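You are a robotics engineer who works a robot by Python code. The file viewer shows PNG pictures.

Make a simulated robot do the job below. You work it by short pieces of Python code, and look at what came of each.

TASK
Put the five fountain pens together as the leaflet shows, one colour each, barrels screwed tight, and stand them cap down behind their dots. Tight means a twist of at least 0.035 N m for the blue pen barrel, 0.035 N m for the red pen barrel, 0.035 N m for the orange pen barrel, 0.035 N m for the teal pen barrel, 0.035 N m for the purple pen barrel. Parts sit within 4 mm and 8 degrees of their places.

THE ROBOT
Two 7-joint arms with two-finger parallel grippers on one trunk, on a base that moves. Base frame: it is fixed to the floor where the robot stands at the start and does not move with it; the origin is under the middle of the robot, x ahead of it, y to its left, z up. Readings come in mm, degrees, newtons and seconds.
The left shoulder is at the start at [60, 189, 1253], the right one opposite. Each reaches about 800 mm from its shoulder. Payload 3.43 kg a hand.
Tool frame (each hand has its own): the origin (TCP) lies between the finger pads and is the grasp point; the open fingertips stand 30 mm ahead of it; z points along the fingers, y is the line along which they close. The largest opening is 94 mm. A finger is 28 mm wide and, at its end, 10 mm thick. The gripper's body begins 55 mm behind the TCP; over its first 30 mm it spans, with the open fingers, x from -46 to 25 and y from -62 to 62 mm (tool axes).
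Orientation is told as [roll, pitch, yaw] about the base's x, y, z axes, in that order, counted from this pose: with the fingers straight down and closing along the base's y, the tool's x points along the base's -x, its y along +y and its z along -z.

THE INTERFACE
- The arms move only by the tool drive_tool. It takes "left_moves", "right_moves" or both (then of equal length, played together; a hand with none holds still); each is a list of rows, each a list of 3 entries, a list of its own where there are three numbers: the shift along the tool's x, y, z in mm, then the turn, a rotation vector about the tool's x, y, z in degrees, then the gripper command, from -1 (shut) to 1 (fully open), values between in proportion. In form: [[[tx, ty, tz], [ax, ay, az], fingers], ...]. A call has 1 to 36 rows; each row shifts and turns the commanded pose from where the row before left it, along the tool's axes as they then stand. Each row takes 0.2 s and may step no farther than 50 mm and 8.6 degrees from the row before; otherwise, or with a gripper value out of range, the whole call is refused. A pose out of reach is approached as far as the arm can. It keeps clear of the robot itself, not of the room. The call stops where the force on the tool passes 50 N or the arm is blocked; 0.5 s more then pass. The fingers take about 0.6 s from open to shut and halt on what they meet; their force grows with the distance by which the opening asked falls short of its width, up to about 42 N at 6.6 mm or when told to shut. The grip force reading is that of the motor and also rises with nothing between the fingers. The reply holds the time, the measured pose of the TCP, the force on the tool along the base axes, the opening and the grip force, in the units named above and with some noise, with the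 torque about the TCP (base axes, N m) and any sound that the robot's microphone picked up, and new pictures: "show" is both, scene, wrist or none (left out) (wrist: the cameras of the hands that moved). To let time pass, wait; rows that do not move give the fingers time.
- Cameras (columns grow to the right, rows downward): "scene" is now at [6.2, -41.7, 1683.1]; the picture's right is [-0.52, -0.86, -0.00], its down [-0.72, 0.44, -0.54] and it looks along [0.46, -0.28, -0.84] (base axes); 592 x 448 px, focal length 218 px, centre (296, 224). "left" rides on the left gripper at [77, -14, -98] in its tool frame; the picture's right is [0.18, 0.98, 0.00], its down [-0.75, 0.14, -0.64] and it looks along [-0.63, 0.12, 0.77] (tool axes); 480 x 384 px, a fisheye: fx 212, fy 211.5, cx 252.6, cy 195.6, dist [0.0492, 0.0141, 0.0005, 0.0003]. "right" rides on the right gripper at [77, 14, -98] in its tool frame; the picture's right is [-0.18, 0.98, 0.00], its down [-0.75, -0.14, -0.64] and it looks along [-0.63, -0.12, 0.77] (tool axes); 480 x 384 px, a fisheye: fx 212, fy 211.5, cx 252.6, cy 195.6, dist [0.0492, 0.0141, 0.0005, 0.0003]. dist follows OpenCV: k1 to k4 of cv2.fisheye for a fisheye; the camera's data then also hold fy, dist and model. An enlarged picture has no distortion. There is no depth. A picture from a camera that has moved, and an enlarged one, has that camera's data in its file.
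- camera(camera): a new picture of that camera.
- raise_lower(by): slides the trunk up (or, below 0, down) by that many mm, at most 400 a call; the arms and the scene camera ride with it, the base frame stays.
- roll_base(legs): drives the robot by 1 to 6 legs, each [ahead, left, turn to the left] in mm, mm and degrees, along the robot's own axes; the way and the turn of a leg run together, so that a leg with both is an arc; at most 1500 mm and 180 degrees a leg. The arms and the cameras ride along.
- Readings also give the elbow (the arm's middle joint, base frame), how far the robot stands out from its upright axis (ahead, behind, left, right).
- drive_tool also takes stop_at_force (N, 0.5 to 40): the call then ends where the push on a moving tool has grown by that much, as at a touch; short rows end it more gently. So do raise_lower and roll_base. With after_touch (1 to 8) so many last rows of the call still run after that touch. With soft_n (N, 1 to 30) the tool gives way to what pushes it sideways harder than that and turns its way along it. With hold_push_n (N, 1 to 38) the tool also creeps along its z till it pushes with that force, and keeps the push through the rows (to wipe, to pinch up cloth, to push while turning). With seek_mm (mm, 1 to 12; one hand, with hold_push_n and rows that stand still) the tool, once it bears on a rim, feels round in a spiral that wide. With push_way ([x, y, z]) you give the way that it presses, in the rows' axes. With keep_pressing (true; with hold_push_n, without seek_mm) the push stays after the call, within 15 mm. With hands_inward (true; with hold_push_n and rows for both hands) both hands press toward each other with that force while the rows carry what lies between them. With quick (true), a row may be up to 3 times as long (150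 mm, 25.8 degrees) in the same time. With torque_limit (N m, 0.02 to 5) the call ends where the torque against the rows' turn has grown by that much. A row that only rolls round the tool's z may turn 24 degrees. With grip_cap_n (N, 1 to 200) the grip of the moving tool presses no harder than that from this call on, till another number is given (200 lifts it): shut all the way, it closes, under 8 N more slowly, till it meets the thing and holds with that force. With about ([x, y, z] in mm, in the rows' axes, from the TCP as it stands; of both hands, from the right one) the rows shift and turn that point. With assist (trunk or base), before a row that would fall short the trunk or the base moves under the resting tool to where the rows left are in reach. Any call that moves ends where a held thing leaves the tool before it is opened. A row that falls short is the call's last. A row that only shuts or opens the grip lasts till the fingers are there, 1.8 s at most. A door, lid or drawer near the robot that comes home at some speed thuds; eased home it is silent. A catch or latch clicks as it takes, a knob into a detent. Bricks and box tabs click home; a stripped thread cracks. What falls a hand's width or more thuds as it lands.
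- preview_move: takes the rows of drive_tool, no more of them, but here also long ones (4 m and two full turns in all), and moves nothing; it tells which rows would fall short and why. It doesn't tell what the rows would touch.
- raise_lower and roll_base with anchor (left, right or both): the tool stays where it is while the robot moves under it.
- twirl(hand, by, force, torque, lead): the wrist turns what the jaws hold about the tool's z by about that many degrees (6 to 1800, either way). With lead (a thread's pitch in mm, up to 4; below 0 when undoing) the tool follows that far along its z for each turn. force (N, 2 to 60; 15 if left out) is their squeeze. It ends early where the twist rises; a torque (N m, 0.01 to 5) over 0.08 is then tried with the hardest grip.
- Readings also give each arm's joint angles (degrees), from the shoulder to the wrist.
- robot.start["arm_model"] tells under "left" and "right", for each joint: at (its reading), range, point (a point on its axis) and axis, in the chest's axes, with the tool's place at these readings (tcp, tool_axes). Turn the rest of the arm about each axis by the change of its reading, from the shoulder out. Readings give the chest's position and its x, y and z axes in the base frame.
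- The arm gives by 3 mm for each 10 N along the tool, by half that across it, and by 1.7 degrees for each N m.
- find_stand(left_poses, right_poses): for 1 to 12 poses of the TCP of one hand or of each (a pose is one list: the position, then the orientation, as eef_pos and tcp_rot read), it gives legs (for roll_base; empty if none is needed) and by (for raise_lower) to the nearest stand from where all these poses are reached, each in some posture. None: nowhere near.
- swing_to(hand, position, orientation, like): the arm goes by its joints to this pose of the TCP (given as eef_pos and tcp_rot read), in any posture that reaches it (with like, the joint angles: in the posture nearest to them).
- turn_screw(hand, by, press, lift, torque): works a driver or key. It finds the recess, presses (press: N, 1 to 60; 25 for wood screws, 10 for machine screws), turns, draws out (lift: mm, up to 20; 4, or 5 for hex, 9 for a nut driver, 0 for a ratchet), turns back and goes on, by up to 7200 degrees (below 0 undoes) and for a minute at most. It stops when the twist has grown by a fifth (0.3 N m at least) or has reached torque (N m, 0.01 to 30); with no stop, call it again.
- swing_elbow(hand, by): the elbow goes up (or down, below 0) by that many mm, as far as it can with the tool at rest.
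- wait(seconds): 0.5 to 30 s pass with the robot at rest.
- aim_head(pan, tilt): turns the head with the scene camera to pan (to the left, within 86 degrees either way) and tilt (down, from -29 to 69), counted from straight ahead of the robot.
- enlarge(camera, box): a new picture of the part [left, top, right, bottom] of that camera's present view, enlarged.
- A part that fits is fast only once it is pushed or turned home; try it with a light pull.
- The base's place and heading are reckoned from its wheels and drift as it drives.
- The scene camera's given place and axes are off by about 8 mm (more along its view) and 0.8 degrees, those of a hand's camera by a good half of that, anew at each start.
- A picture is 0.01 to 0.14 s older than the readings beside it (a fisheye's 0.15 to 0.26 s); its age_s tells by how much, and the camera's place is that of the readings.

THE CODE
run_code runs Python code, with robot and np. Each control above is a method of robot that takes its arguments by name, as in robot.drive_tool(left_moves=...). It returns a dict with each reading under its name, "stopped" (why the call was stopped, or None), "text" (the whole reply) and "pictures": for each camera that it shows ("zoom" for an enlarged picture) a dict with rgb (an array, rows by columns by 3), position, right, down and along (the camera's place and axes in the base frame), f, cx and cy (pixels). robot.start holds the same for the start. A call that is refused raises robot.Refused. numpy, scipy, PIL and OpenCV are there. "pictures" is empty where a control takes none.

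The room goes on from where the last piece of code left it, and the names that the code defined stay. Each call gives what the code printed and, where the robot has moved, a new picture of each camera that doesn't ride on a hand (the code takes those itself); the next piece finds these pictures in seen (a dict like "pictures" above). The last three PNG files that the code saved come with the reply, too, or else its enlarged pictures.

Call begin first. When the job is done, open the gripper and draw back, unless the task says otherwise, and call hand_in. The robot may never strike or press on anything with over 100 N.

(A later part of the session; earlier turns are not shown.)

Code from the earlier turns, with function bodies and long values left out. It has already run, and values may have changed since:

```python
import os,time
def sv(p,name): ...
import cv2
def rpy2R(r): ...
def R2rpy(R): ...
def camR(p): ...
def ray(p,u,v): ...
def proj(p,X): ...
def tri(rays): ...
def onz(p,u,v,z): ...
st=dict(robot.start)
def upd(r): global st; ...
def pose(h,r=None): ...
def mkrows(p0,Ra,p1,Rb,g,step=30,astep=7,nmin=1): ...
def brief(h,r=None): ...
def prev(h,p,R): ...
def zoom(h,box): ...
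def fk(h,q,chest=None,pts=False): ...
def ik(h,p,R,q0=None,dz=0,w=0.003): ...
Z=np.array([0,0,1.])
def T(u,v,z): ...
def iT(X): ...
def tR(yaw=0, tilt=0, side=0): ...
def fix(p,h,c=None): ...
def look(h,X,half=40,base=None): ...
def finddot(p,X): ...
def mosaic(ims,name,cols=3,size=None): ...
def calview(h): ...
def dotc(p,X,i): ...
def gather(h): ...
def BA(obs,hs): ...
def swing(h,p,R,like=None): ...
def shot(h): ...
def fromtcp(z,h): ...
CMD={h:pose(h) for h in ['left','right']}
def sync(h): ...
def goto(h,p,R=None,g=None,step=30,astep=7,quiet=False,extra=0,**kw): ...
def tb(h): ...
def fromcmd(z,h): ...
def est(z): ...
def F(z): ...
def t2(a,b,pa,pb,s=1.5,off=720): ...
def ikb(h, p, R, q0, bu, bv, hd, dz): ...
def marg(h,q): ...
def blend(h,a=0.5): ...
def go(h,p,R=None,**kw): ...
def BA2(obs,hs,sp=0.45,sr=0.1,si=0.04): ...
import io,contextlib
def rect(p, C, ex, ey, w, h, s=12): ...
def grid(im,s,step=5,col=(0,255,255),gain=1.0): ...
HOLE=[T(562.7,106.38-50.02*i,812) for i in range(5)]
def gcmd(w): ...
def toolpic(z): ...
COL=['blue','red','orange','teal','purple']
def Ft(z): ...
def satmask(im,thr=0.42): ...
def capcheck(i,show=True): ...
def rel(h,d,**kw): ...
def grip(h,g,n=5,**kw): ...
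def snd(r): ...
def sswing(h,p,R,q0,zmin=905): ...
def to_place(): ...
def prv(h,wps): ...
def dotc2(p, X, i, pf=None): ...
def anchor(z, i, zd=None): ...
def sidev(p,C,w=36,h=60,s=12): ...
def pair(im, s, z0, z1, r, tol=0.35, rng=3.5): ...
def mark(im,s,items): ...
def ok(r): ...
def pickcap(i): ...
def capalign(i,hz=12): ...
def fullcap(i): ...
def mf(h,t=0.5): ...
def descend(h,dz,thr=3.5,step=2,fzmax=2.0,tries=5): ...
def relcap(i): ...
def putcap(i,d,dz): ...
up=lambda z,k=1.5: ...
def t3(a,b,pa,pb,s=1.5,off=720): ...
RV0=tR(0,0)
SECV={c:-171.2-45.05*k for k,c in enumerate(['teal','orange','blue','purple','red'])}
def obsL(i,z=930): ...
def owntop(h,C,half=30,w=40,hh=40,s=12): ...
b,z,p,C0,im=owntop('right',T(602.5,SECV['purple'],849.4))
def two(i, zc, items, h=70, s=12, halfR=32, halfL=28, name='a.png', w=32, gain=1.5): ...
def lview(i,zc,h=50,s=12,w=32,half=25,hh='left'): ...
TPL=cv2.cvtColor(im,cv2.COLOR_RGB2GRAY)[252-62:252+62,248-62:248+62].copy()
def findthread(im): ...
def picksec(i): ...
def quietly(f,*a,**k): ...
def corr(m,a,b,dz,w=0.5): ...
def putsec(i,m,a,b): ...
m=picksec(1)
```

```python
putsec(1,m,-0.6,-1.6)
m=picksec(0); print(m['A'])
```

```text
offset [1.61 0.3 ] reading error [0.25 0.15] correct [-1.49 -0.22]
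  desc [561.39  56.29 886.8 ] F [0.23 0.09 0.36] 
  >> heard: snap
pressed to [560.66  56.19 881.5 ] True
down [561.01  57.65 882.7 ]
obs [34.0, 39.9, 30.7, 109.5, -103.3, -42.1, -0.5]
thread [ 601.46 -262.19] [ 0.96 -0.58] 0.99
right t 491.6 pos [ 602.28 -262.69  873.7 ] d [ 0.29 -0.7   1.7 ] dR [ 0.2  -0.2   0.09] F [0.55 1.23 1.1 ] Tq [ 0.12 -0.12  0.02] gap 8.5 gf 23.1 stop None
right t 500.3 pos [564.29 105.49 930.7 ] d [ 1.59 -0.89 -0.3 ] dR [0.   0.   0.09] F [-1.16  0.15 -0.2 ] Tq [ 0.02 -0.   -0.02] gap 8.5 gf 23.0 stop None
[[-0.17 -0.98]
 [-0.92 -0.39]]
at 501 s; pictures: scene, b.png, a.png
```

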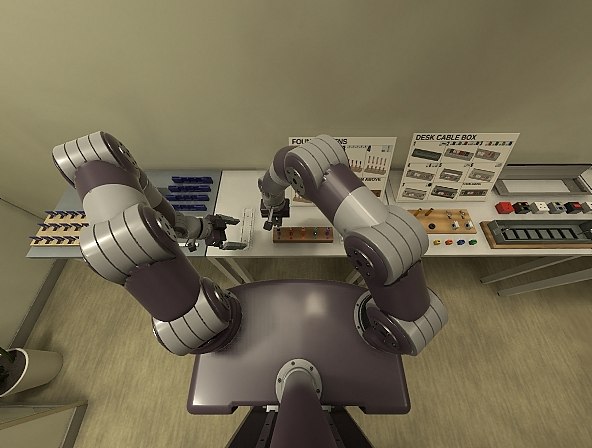

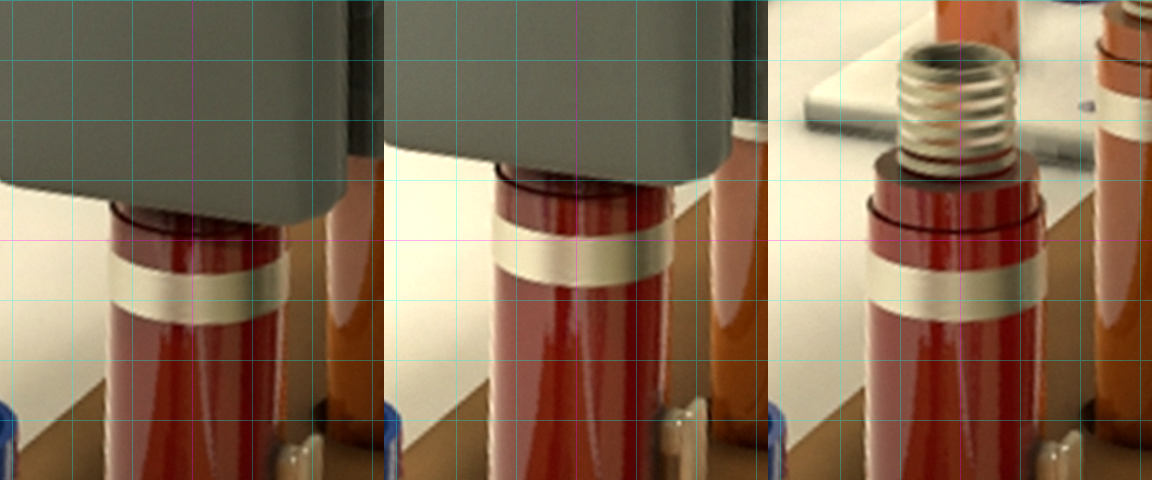

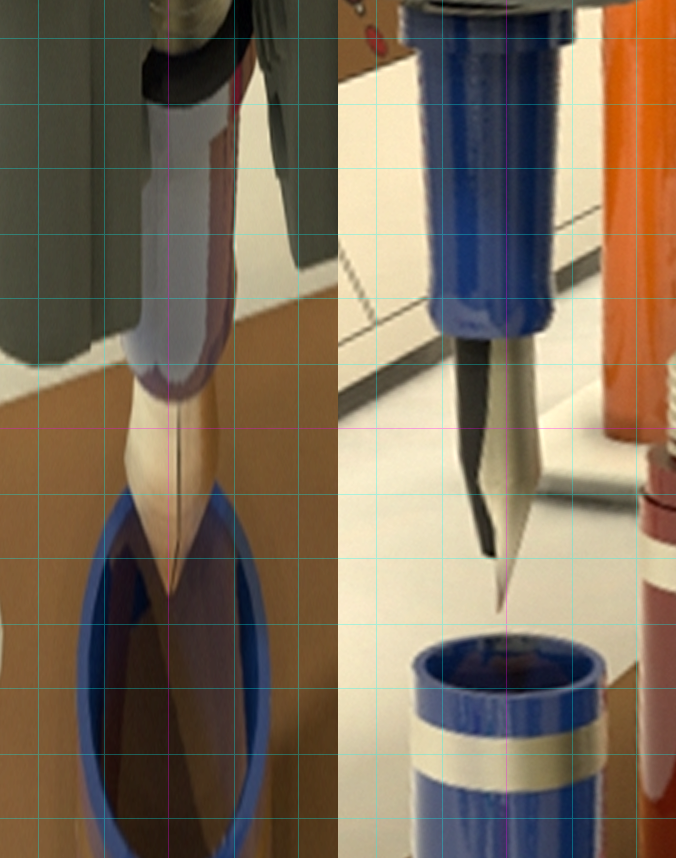

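```python
putsec(0,m,0.0,-1.5)
CONV=[-171.4-45.0*k for k in range(5)]
c=CMD['right'][0]; ok(go('right',[c[0],c[1],945],RV0,quiet=True,g=gcmd(22)))
ok(go('right',T(547.5,CONV[0],945),RV0,quiet=True))
obsL(4)
ok(go('right',T(547.5,CONV[0],900),RV0))
b,z,p,C0,im=owntop('right',T(547.5,CONV[0],861.5))
print(iT(C0)); mosaic([z['rgb'][::-1,::-1],grid(im,12,2,gain=1.5)],'a.png')
```

```text
offset [ 1.76 -0.31] reading error [ 1.21 -0.59] correct [-1.16  0.02]
  desc [561.44 104.03 888.1 ] F [ 0.44  0.06 -0.75] 
  >> heard: snap
pressed to [563.1  106.49 882.6 ] True
down [562.1  104.76 883.1 ]
obs [-7.3, 31.2, 43.6, 111.7, -56.2, -45.5, -8.4]
right t 523.1 pos [ 545.77 -170.33  899.6 ] d [-1.73  1.07 -0.4 ] dR [-0.2  -0.2   0.09] F [ 0.28  0.12 -0.4 ] Tq [0.01 0.04 0.  ] gap 22.2 gf 0.2 stop None
[ 545.68 -170.37  861.5 ]
at 524 s; pictures: scene, b.png, a.png
```

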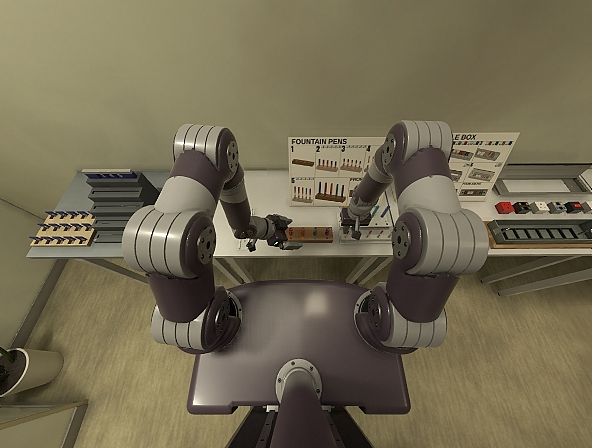

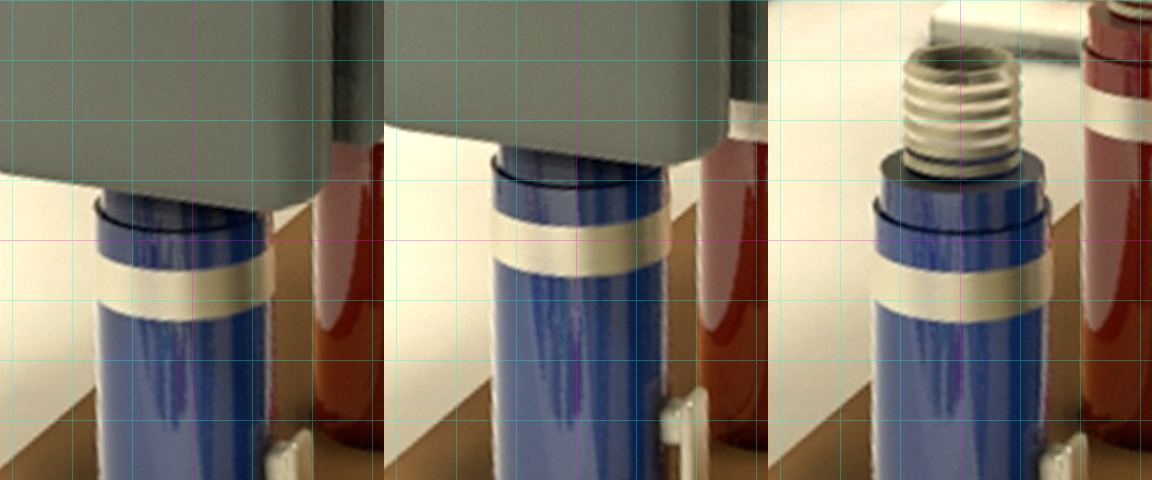

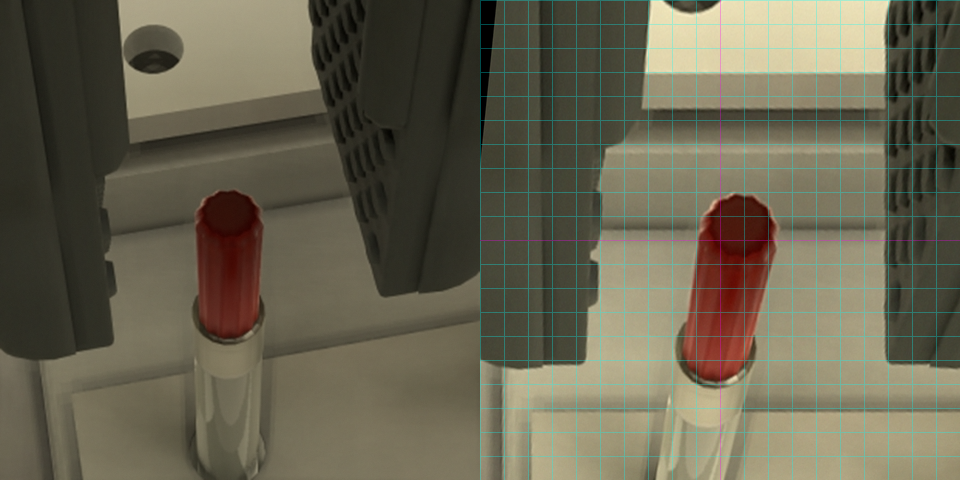

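```python
def findknob(im):
    f=cv2.GaussianBlur(im.astype(np.float32),(0,0),1.2)+4; m=(f[...,0]/f[...,1]>1.9).astype(np.uint8)
    n,lab,stt,cen=cv2.connectedComponentsWithStats(m); H=im.shape[0]
    k=min(range(1,n),key=lambda k:(stt[k,4]<3000)*1e4+np.hypot(*(cen[k]-[H/2,H/2+50])))
    ys,xs=np.where(lab==k); top=ys.min(); row=xs[(ys>top+24)&(ys<top+34)]
    cx=(row.min()+row.max())/2+1.0; cy=top+28
    return np.array([-(cy-(H/2-.5))/12,-(cx-(H/2-.5))/12])
print(findknob(im))
ok(goto('right',T(547.5,-172.3,874.5),RV0,step=4,stop_at_force=3))
grip('right',-1,5,grip_cap_n=18)
ok(rel('right',(0,0,10),step=2,stop_at_force=5)); ok(rel('right',(0,0,20),step=4,stop_at_force=5,quiet=True))
ok(go('right',T(547.5,-172.3,975),RV0,step=20,quiet=True))
ok(go('right',HOLE[4]+(975-812)*Z,RV0))
m=two(4,900,[],h=110,s=8,w=30,halfR=45,halfL=45)
```

```text
[ 1.29 -1.71]
right t 525.5 pos [ 547.66 -171.69  874.3 ] d [ 0.16  0.61 -0.2 ] dR [-0.2  -0.1   0.09] F [-1.09 -0.25 -0.3 ] Tq [0.02 0.02 0.02] gap 22.2 gf 0.1 stop None
right t 527.5 pos [ 547.4  -170.83  876.  ] d [-0.1   1.47  1.5 ] dR [-0.1   0.2  -0.01] F [-0.    0.09 -0.07] Tq [-0.03 -0.01 -0.03] gap 4.9 gf 18.2 stop None
right t 528.9 pos [ 546.73 -170.79  883.6 ] d [-0.77  1.51 -0.9 ] dR [-0.1   0.2  -0.01] F [0.3  0.57 0.1 ] Tq [0.02 0.01 0.  ] gap 4.9 gf 18.5 stop None
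right t 533.1 pos [560.66 -92.42 976.8 ] d [-2.04  1.28  1.8 ] dR [-0.2   0.2  -0.01] F [ 0.25 -0.33 -0.1 ] Tq [ 0.02 -0.   -0.01] gap 4.9 gf 17.9 stop None
at 534 s; pictures: scene, a.png
```

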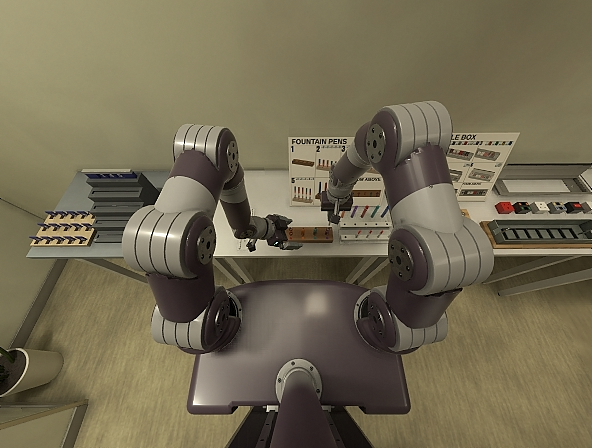

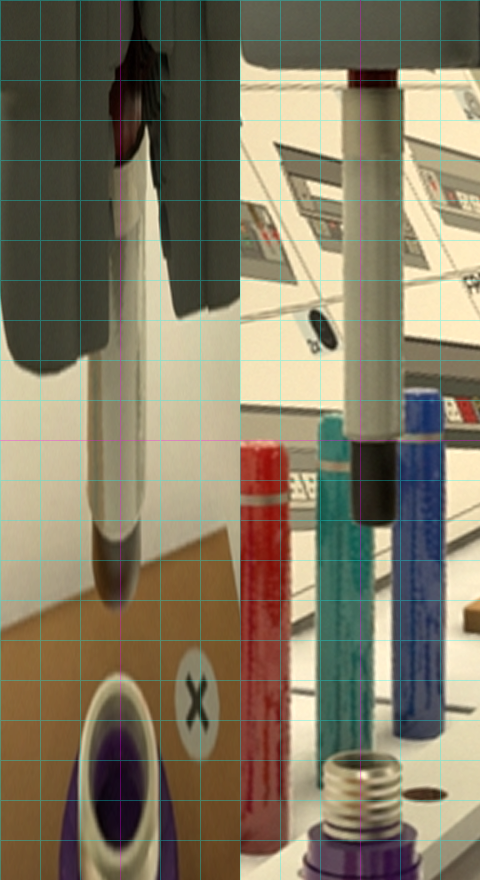

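```python
ok(rel('right',(0.9,0.2,-25),step=6,stop_at_force=3))
m=two(4,864,[('thr',853.5,857,4.85,2,2),('nip',865,870,2.75,2.5,2.5)],h=36,s=20,w=22,halfR=20,halfL=20)
```

```text
right t 535.0 pos [563.53 -91.5  949.7 ] d [ 1.16  1.23 -1.38] dR [ 0.02 -0.02 -0.  ] F [-0.17  0.14 -0.1 ] Tq [-0.01  0.02  0.02] gap 4.9 gf 18.4 stop None
thr {'right': array([-0.28,  5.1 ]), 'left': array([0.27, 4.95])} [-0.46  0.38]
nip {'right': array([-2.08,  2.95]), 'left': array([-1.43,  2.7 ])} [0.71 1.97]
at 535 s; pictures: scene, a.png
```

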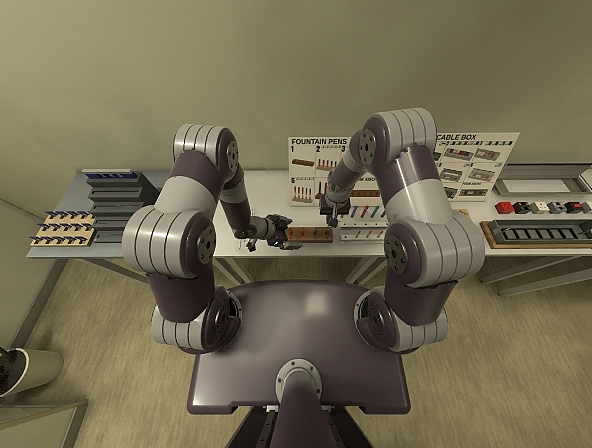

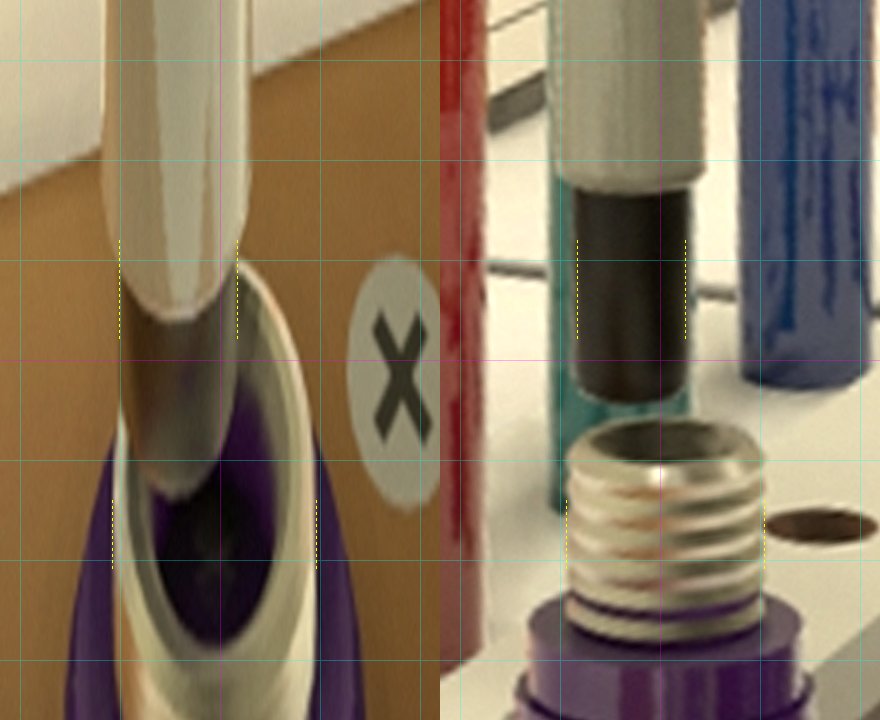

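```python
NIP=87.3
def nipm(i,name='a.png'):
    zt=CMD['right'][0][2]-NIP
    return quietly(two,i,864+max(0,zt-866)/2,[('thr',853.5,857,4.95,2,2),('nip',zt+2,zt+5.5,2.8,3,3)],h=44,s=16,w=22,halfR=22,halfL=22,name=name)
log=[]
for d in [(0,0,10),(0,0,-2),(0,0,-2),(0,0,-2),(0,0,-0.5),(0,0,-0.5),(0,-0.5,0),(0,-0.5,0),(0,-0.5,0),(-0.5,0,0),(-0.5,0,0),(0,0,0),(0,0,-0.3),(0,0,-0.3),(0,0,-0.3)]:
    rel('right',d,quiet=True); m=nipm(4); c=iT(CMD['right'][0])-iT(HOLE[4]); r_=iT(pose('right')[0])-iT(HOLE[4])
    print(d,'cmd',c[:2],'read-cmd',r_-c,'nip-cmd',m['nip']-c[:2],'thr',m['thr'])
```

```text
(0, 0, 10) cmd [-0.32  0.97] read-cmd [-1.17  2.84 -1.88] nip-cmd [0.28 0.91] thr [-0.48  0.36]
(0, 0, -2) cmd [-0.32  0.97] read-cmd [-0.01  1.16 -0.78] nip-cmd [0.95 0.99] thr [-0.45  0.35]
(0, 0, -2) cmd [-0.32  0.97] read-cmd [ 0.51  0.95 -2.48] nip-cmd [1.02 0.95] thr [-0.44  0.28]
(0, 0, -2) cmd [-0.32  0.97] read-cmd [ 0.78  0.85 -0.48] nip-cmd [0.81 1.46] thr [-0.52  0.45]
(0, 0, -0.5) cmd [-0.32  0.97] read-cmd [-0.25  1.71 -2.58] nip-cmd [0.92 1.08] thr [-0.45  0.35]
(0, 0, -0.5) cmd [-0.32  0.97] read-cmd [-0.16  1.75 -2.08] nip-cmd [0.92 1.08] thr [-0.45  0.35]
(0, -0.5, 0) cmd [-0.32  0.47] read-cmd [ 0.29  0.7  -1.38] nip-cmd [0.76 0.92] thr [-0.48  0.35]
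(0, -0.5, 0) cmd [-0.32 -0.03] read-cmd [ 0.29  1.2  -1.38] nip-cmd [0.77 1.39] thr [-0.45  0.35]
(0, -0.5, 0) cmd [-0.32 -0.53] read-cmd [ 1.24  1.02 -0.58] nip-cmd [1.64 1.01] thr [-0.5   0.41]
(-0.5, 0, 0) cmd [-0.82 -0.53] read-cmd [-0.55  1.78 -1.68] nip-cmd [1.37 0.58] thr [-0.44  0.34]
(-0.5, 0, 0) cmd [-1.32 -0.53] read-cmd [-0.05  1.78 -1.68] nip-cmd [1.81 0.59] thr [-0.47  0.35]
(0, 0, 0) cmd [-1.32 -0.53] read-cmd [-0.05  1.78 -1.68] nip-cmd [1.81 0.59] thr [-0.47  0.35]
(0, 0, -0.3) cmd [-1.32 -0.53] read-cmd [ 0.81  1.06 -2.08] nip-cmd [1.86 0.48] thr [-0.45  0.29]
(0, 0, -0.3) cmd [-1.32 -0.53] read-cmd [ 0.81  1.06 -1.78] nip-cmd [1.87 0.45] thr [-0.45  0.29]
(0, 0, -0.3) cmd [-1.32 -0.53] read-cmd [ 0.81  1.06 -1.48] nip-cmd [1.86 0.48] thr [-0.45  0.29]
at 549 s; pictures: scene, a.png
```

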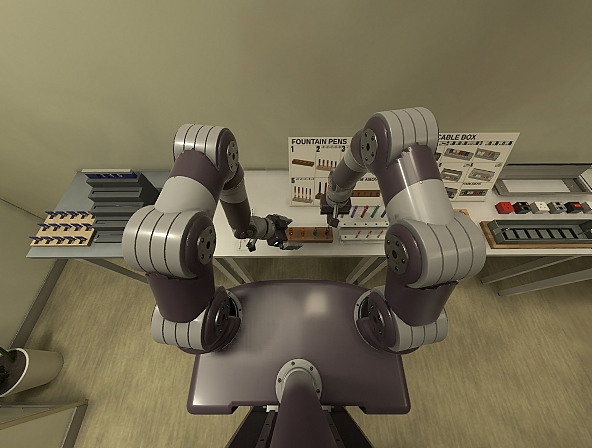

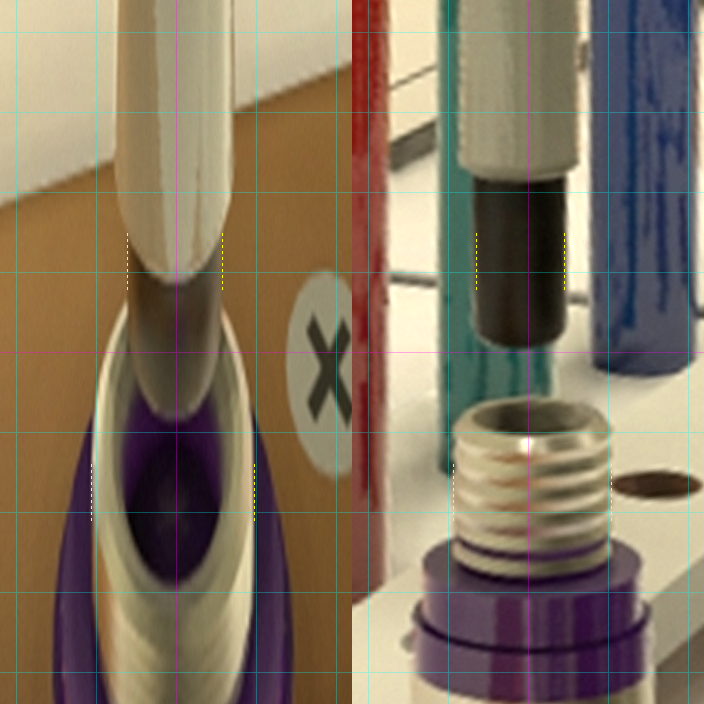

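```python
def align(meas,key,ref,dz=1.0,tol=0.45,n=4,wref=0.75):
    for k in range(n):
        m=meas(); d=m[key]-wref*m[ref]; print('  align',key,m[key],ref,m[ref],'d',d)
        if np.hypot(*d)<tol: return m
        assert np.hypot(*d)<4
        g=1.0 if k==0 else 0.75
        ok(rel('right',(-g*d[0],-g*d[1],-dz if k<2 else 0),quiet=True))
    m=meas(); print('  align end',m[key],m[ref]); return m
m=align(lambda:nipm(4),'nip','thr')
z0=iT(pose('right')[0])[2]; print(z0)
r=rel('right',(0,0,-22),step=1.2,stop_at_force=4); snd(r); print(mf('right'))
m=two(4,864,[],h=44,s=16,w=22,halfR=22,halfL=22,name='b.png')
```

```text
align nip [ 0.51 -0.04] thr [-0.42  0.28] d [ 0.82 -0.26]
  align nip [0.33 0.32] thr [-0.41  0.33] d [0.64 0.07]
  align nip [-0.57  0.01] thr [-0.43  0.31] d [-0.25 -0.23]
948.8
!! ["stopped in row 14 (right hand): the force on the tool changed by as much as was asked; the commanded pose now lies on the row's line, as far along as the tool got"]
right t 554.9 pos [561.45 -91.97 938.  ] d [0. 0. 0.] dR [0. 0. 0.] F [ 0.61 -0.39  1.3 ] Tq [ 0.02 -0.02  0.  ] gap 4.9 gf 18.3 stop stopped in row 14 (right hand): the force on the tool changed by as much as was asked; the commanded pose now lies on the row's line, as far along as the tool got
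  >> heard: snap
[ 0.31 -0.07  0.98]
at 556 s; pictures: scene, a.png, b.png
```

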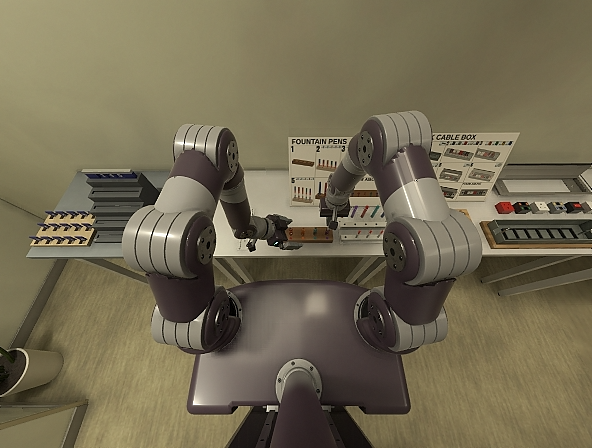

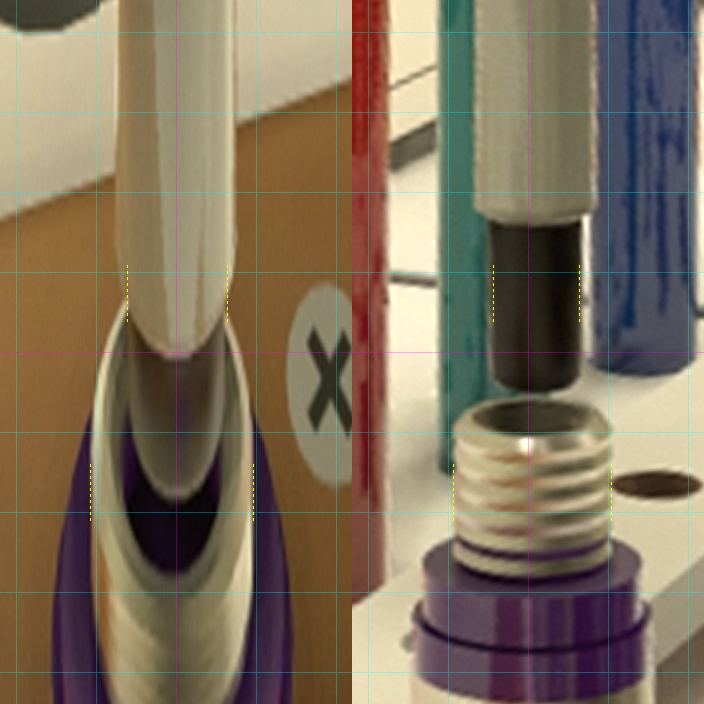

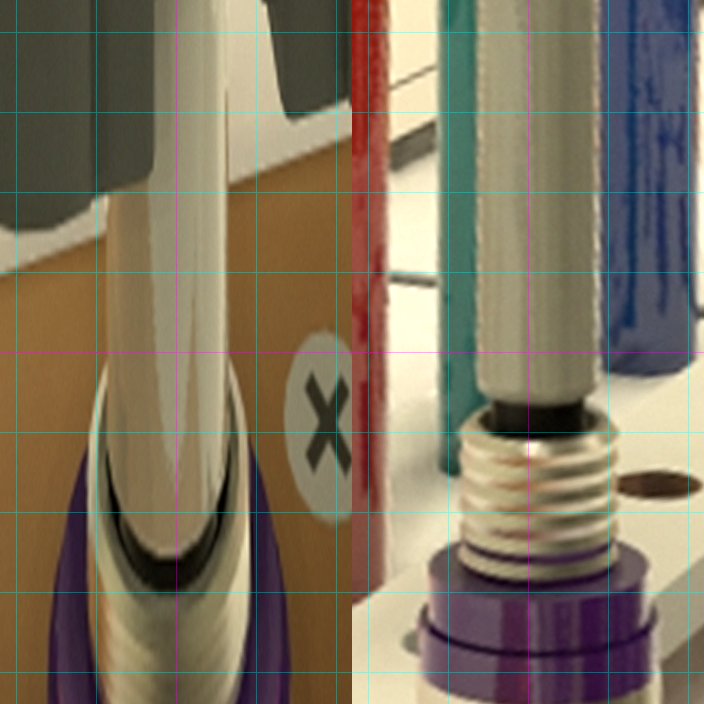

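```python
def seatconv(i):
    r=quietly(rel,'right',(0,0,-6),step=1,stop_at_force=8); snd(r); print('pressed',iT(pose('right')[0]),r['bad'])
    a=lview(i,858,h=40)
    r=rel('right',(0,0,4),step=1.5,stop_at_force=4,quiet=True); snd(r); print('pull',mf('right'))
    b_=lview(i,858,h=40)
    r=quietly(rel,'right',(0,0,-8),step=1,stop_at_force=5); snd(r); print('down',iT(pose('right')[0]))
    quietly(grip,'right',gcmd(22),5)
    ok(rel('right',(0,0,30),step=8,quiet=True))
    c_=lview(i,858,h=40)
    d_=lview(i,885,h=80,s=6,half=40)
    mosaic([a,b_,c_,d_],'b.png',4)
seatconv(4)
```

```text
pressed [561.12 -92.22 938.  ] True
pull [ 0.57  0.09 -0.4 ]
down [560.34 -94.19 938.5 ]
at 565 s; pictures: scene, b.png
```

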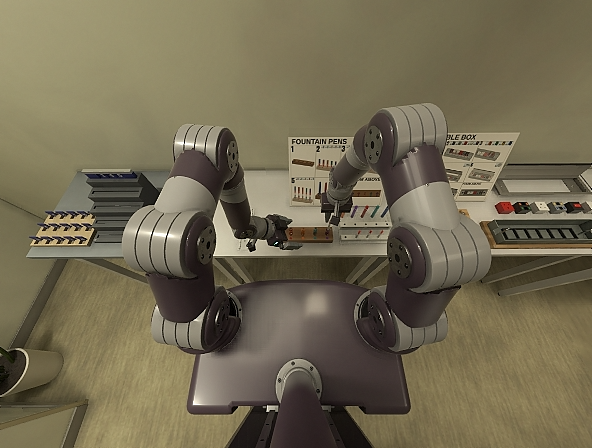

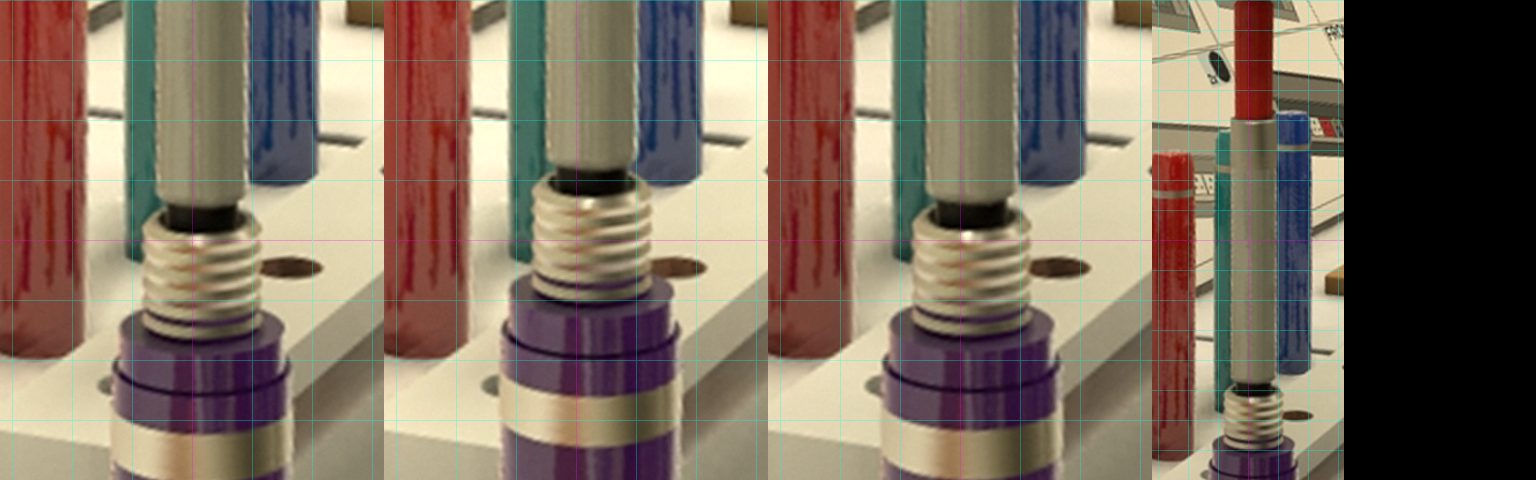

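```python
def pickconv(i,k):
    v=CONV[k]-0.6
    c=CMD['right'][0]; ok(go('right',[c[0],c[1],985],RV0,quiet=True,g=gcmd(22)))
    obsL(i)
    ok(go('right',T(547.5,v,985),RV0,quiet=True)); ok(go('right',T(547.5,v,920),RV0,quiet=True)); ok(go('right',T(547.5,v,900),RV0,quiet=True))
    b,z,p,C0,im=owntop('right',T(547.5,v,861.5)); d=findknob(im); print('knob',iT(C0)[:2]+d,d)
    assert abs(d).max()<3.2
    tgt=iT(CMD['right'][0])[:2]+d
    ok(goto('right',T(tgt[0],tgt[1],874.5),RV0,step=4,stop_at_force=3,quiet=True))
    grip('right',-1,5,grip_cap_n=18); assert 4.2<st['right_finger_gap']<6.5
    ok(rel('right',(0,0,10),step=2,stop_at_force=5,quiet=True)); ok(rel('right',(0,0,20),step=4,stop_at_force=5,quiet=True))
    c=CMD['right'][0]; ok(go('right',[c[0],c[1],1030],RV0,quiet=True))
    ok(go('right',HOLE[i]+(1030-812)*Z,RV0,quiet=True))
    ok(go('right',HOLE[i]+(975-812)*Z,RV0,quiet=True))
    ok(goto('right',HOLE[i]+(954-812)*Z,RV0,step=6,stop_at_force=3))
    m=nipm(i); print(m['nip'],m['thr'])
    return m
def putconv(i):
    m=align(lambda:nipm(i),'nip','thr',dz=1.5)
    r=rel('right',(0,0,-22),step=1.2,stop_at_force=4,quiet=True); snd(r); print(mf('right'))
    assert 'snap' in r['text']
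    seatconv(i)
m=pickconv(3,1)
```

```text
obs [4.3, 31.6, 42.3, 113.0, -66.8, -44.5, -9.8]
knob [ 548.54 -217.11] [-1.38 -0.42]
right t 574.4 pos [ 546.46 -216.77  874.  ] d [-0.67  0.53 -0.5 ] dR [ 0.3  -0.2   0.19] F [-0.02  0.55  0.61] Tq [ 0.03 -0.01 -0.04] gap 5.2 gf 18.4 stop None
right t 582.5 pos [562.33 -44.63 953.  ] d [-0.37 -0.95 -1.  ] dR [-0.   -0.1  -0.21] F [0.06 0.35 0.1 ] Tq [ 0.02  0.01 -0.02] gap 5.2 gf 19.0 stop None
[ 1.3  -0.96] [-0.43  0.38]
at 583 s; pictures: scene, a.png
```

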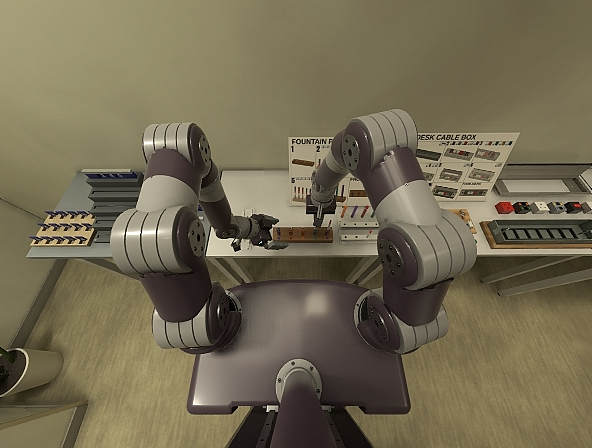

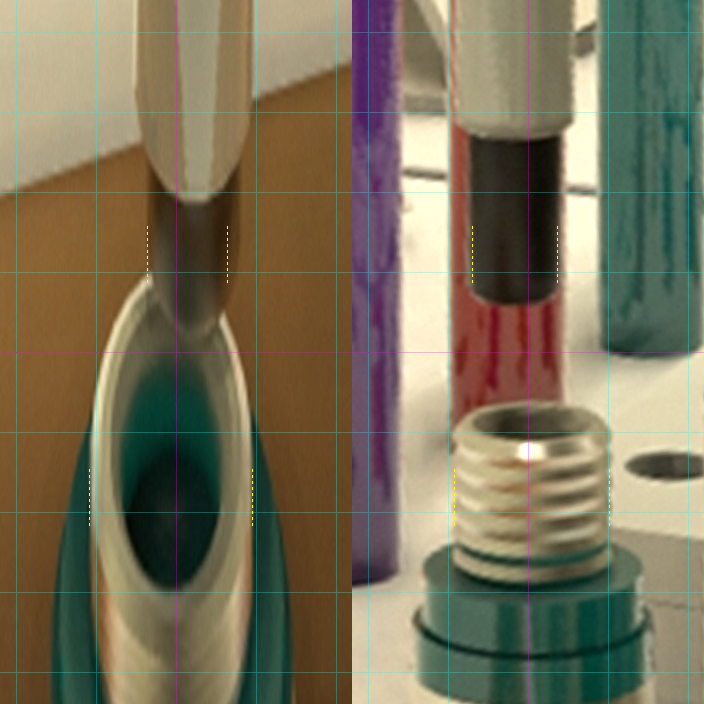

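```python
_pair=pair; TOL=0.1
def pair(im,s,z0,z1,r,tol=0.35,rng=3.5): return _pair(im,s,z0,z1,r,min(tol,TOL),rng)
def nipm(i,name='a.png'):
    zt=CMD['right'][0][2]-NIP
    return quietly(two,i,864+max(0,zt-866)/2,[('thr',853.5,857,4.97,2,2),('nip',zt+2.5,zt+6,2.8,3,3)],h=44,s=16,w=22,halfR=22,halfL=22,name=name)
putconv(3)
os.replace('a.png','c.png')
m=pickconv(2,2)
```

```text
align nip [ 1.6  -1.35] thr [-0.39  0.35] d [ 1.89 -1.61]
  align nip [ 0.11 -0.2 ] thr [-0.31  0.16] d [ 0.34 -0.32]
  align nip [-0.02  0.44] thr [-0.39  0.36] d [0.27 0.17]
!! ["stopped in row 14 (right hand): the force on the tool changed by as much as was asked; the commanded pose now lies on the row's line, as far along as the tool got"]
right t 588.9 pos [560.6  -41.89 936.1 ] d [0. 0. 0.] dR [0. 0. 0.] F [-0.09 -0.04  1.5 ] Tq [-0.03  0.01  0.02] gap 5.2 gf 18.2 stop stopped in row 14 (right hand): the force on the tool changed by as much as was asked; the commanded pose now lies on the row's line, as far along as the tool got
  >> heard: snap
[-0.32 -0.29  0.69]
pressed [560.96 -43.48 937.3 ] True
pull [-0.06 -0.04 -0.05]
down [562.01 -43.13 937.2 ]
obs [15.1, 33.5, 39.6, 112.9, -78.0, -43.1, -9.1]
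knob [ 547.33 -261.26] [0.88 0.08]
right t 609.1 pos [ 547.56 -261.63  873.7 ] d [-0.55  0.2  -0.8 ] dR [0.2  0.1  0.19] F [-0.08 -0.02  1.54] Tq [-0.01 -0.03 -0.01] gap 5.2 gf 18.5 stop None
right t 618.1 pos [562.37   6.16 954.  ] d [-0.33 -0.18  0.  ] dR [-0.1  -0.1  -0.21] F [-0.56 -0.46  0.2 ] Tq [ 0.03  0.01 -0.02] gap 5.2 gf 18.8 stop None
[ 1.34 -0.33] [-0.86  0.16]
at 619 s; pictures: scene, c.png, b.png, a.png
```

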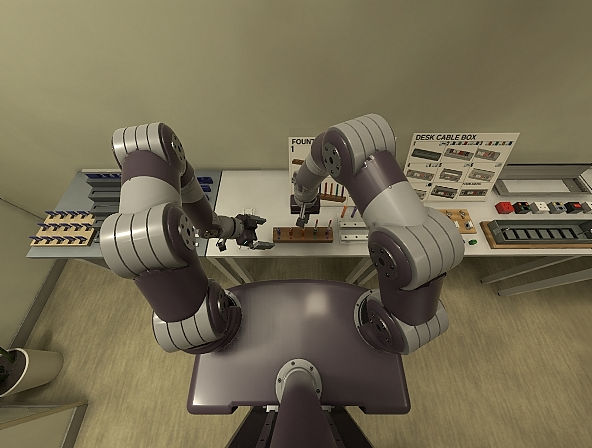

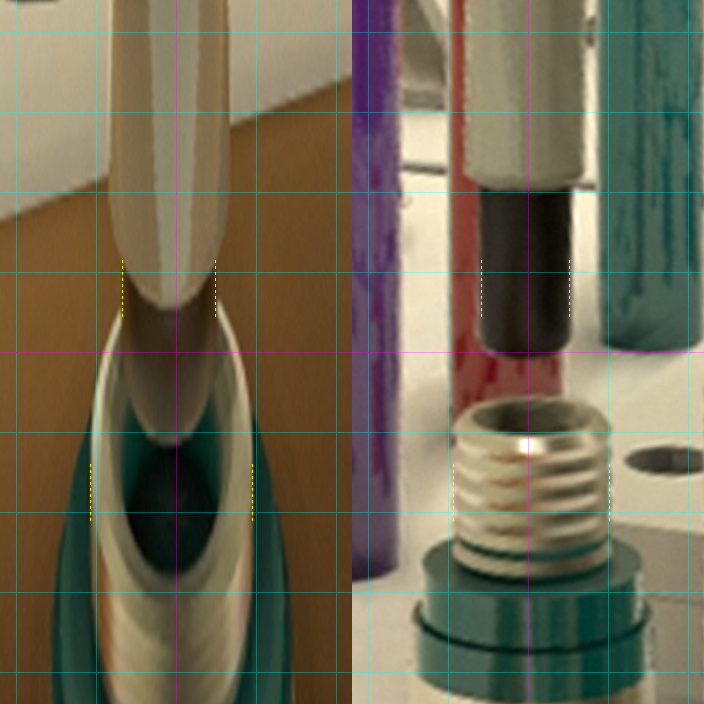

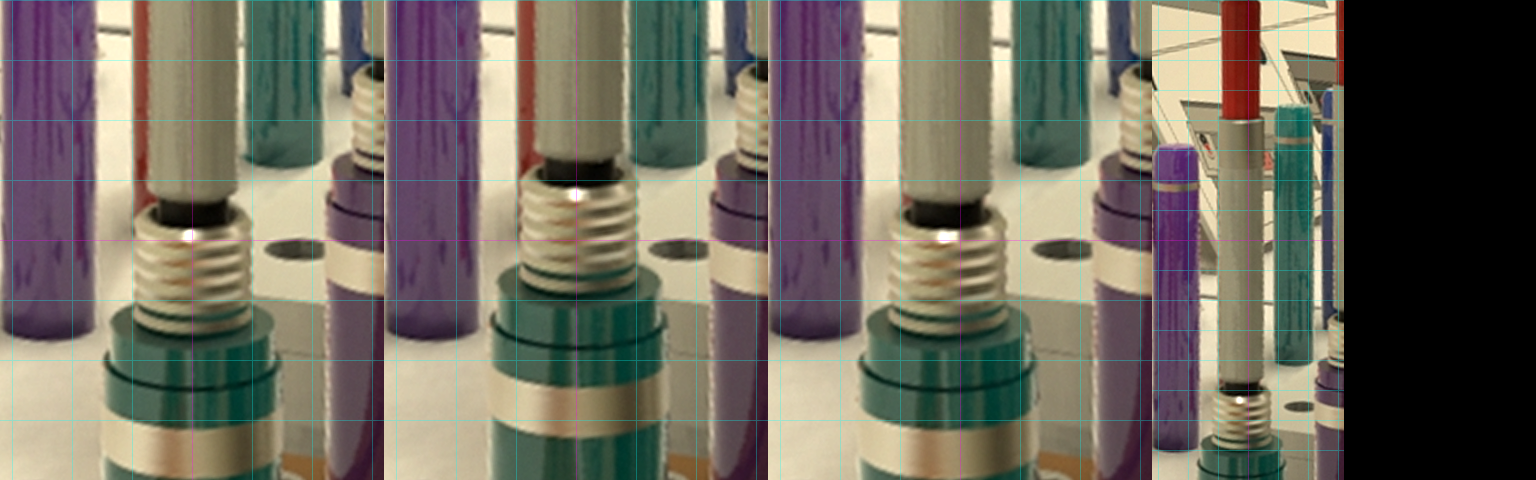

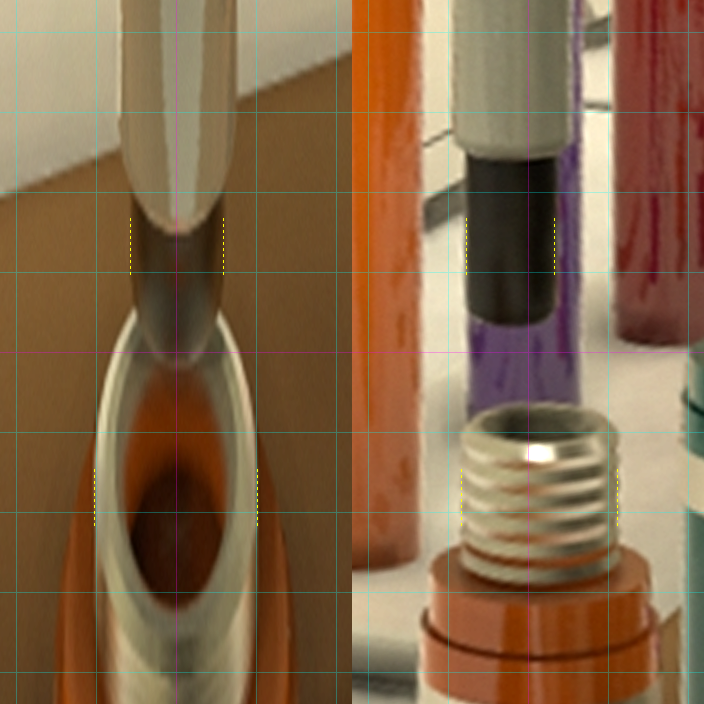

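```python
putconv(2)
m=pickconv(1,3)
```

```text
align nip [ 1.33 -0.3 ] thr [-0.87  0.19] d [ 1.98 -0.45]
  align nip [-0.86 -1.25] thr [-0.86  0.18] d [-0.21 -1.38]
  align nip [-0.54 -0.08] thr [-0.87  0.19] d [ 0.11 -0.22]
!! ["stopped in row 14 (right hand): the force on the tool changed by as much as was asked; the commanded pose now lies on the row's line, as far along as the tool got"]
right t 625.1 pos [561.92   6.95 939.3 ] d [0. 0. 0.] dR [0. 0. 0.] F [-0.65  0.48  1.3 ] Tq [ 0.   -0.01  0.01] gap 5.2 gf 18.0 stop stopped in row 14 (right hand): the force on the tool changed by as much as was asked; the commanded pose now lies on the row's line, as far along as the tool got
  >> heard: snap
[-0.06 -0.02  0.75]
pressed [562.21   6.53 939.3 ] True
pull [ 0.34 -0.26 -0.49]
down [561.27   8.19 938.1 ]
obs [25.1, 36.1, 35.6, 112.1, -90.3, -42.0, -6.0]
knob [ 548.36 -307.41] [0.12 0.88]
right t 645.7 pos [ 548.8  -306.31  875.7 ] d [0.98 0.22 1.2 ] dR [-0.1   0.2  -0.11] F [-0.04  0.06  1.45] Tq [-0.    0.03  0.03] gap 4.9 gf 18.2 stop None
right t 655.2 pos [562.86  56.16 954.7 ] d [ 0.16 -0.2   0.7 ] dR [ 0.   -0.1   0.19] F [0.37 0.16 0.3 ] Tq [ 0.    0.   -0.01] gap 4.9 gf 18.0 stop None
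[-0.09 -0.49] [ 0.55 -0.28]
at 656 s; pictures: scene, b.png, a.png
```

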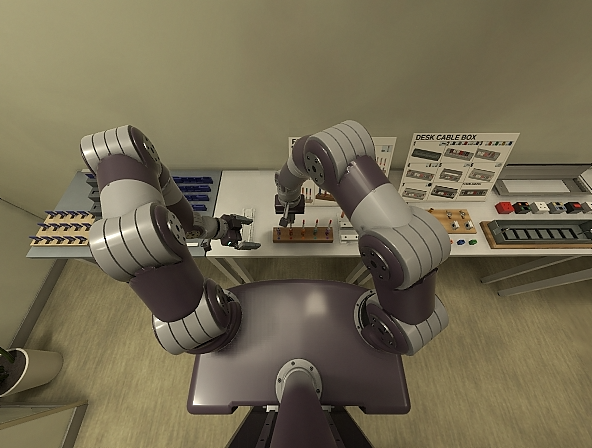

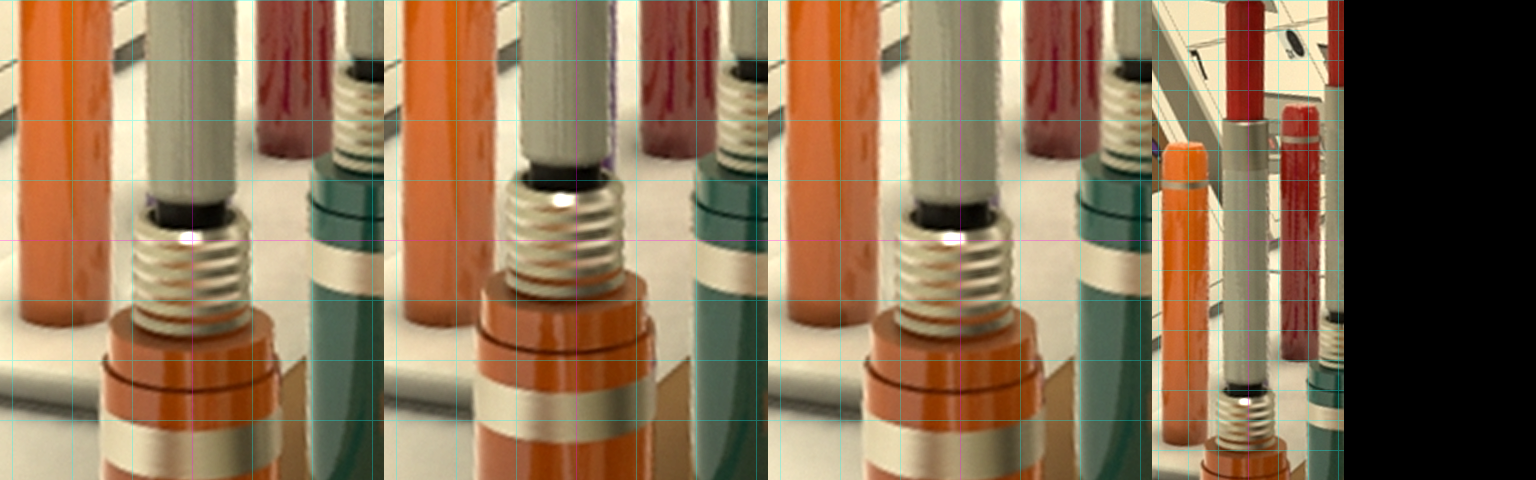

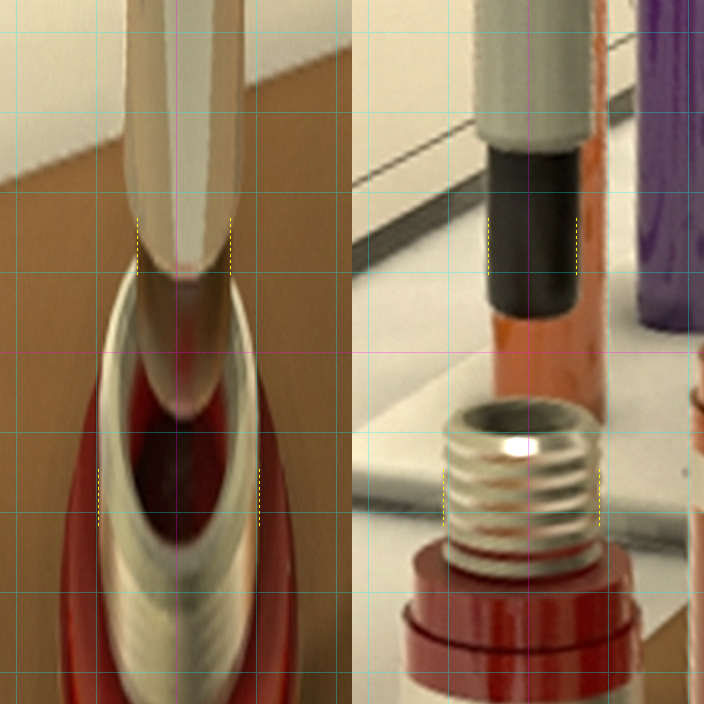

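```python
putconv(1)
m=pickconv(0,4)
```

```text
align nip [-0.03 -0.5 ] thr [ 0.55 -0.28] d [-0.44 -0.3 ]
  align nip [-0.11 -0.56] thr [ 0.55 -0.28] d [-0.53 -0.36]
  align nip [-0.15  0.41] thr [ 0.53 -0.23] d [-0.55  0.59]
  align nip [0.67 0.58] thr [ 0.56 -0.28] d [0.26 0.8 ]
  align end [ 0.74 -0.64] [ 0.53 -0.22]
!! ["stopped in row 14 (right hand): the force on the tool changed by as much as was asked; the commanded pose now lies on the row's line, as far along as the tool got"]
right t 663.1 pos [564.15  55.2  939.2 ] d [0. 0. 0.] dR [0. 0. 0.] F [ 0.04 -0.09 -0.4 ] Tq [ 0.   -0.01  0.03] gap 4.9 gf 18.4 stop stopped in row 14 (right hand): the force on the tool changed by as much as was asked; the commanded pose now lies on the row's line, as far along as the tool got
  >> heard: snap
[-0.12  0.51  0.86]
pressed [563.56  56.8  938.2 ] True
pull [-0.22 -0.49 -0.79]
down [564.41  55.09 938.9 ]
obs [34.0, 39.4, 30.6, 110.1, -103.2, -42.2, -0.6]
knob [ 548.88 -351.93] [ 2.04 -0.54]
right t 684.4 pos [ 549.07 -352.27  873.7 ] d [-0.21  0.08 -0.8 ] dR [ 0.4   0.4  -0.01] F [0.24 1.11 0.01] Tq [ 0.15 -0.07  0.01] gap 5.3 gf 18.1 stop None
right t 695.8 pos [562.68 105.44 954.  ] d [-0.02 -0.94  0.  ] dR [-0.1   0.1  -0.01] F [ 0.95 -0.68  0.5 ] Tq [ 0.02 -0.02 -0.02] gap 5.3 gf 18.2 stop None
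[ 0.56 -0.61] [ 0.08 -0.37]
at 696 s; pictures: scene, b.png, a.png
```

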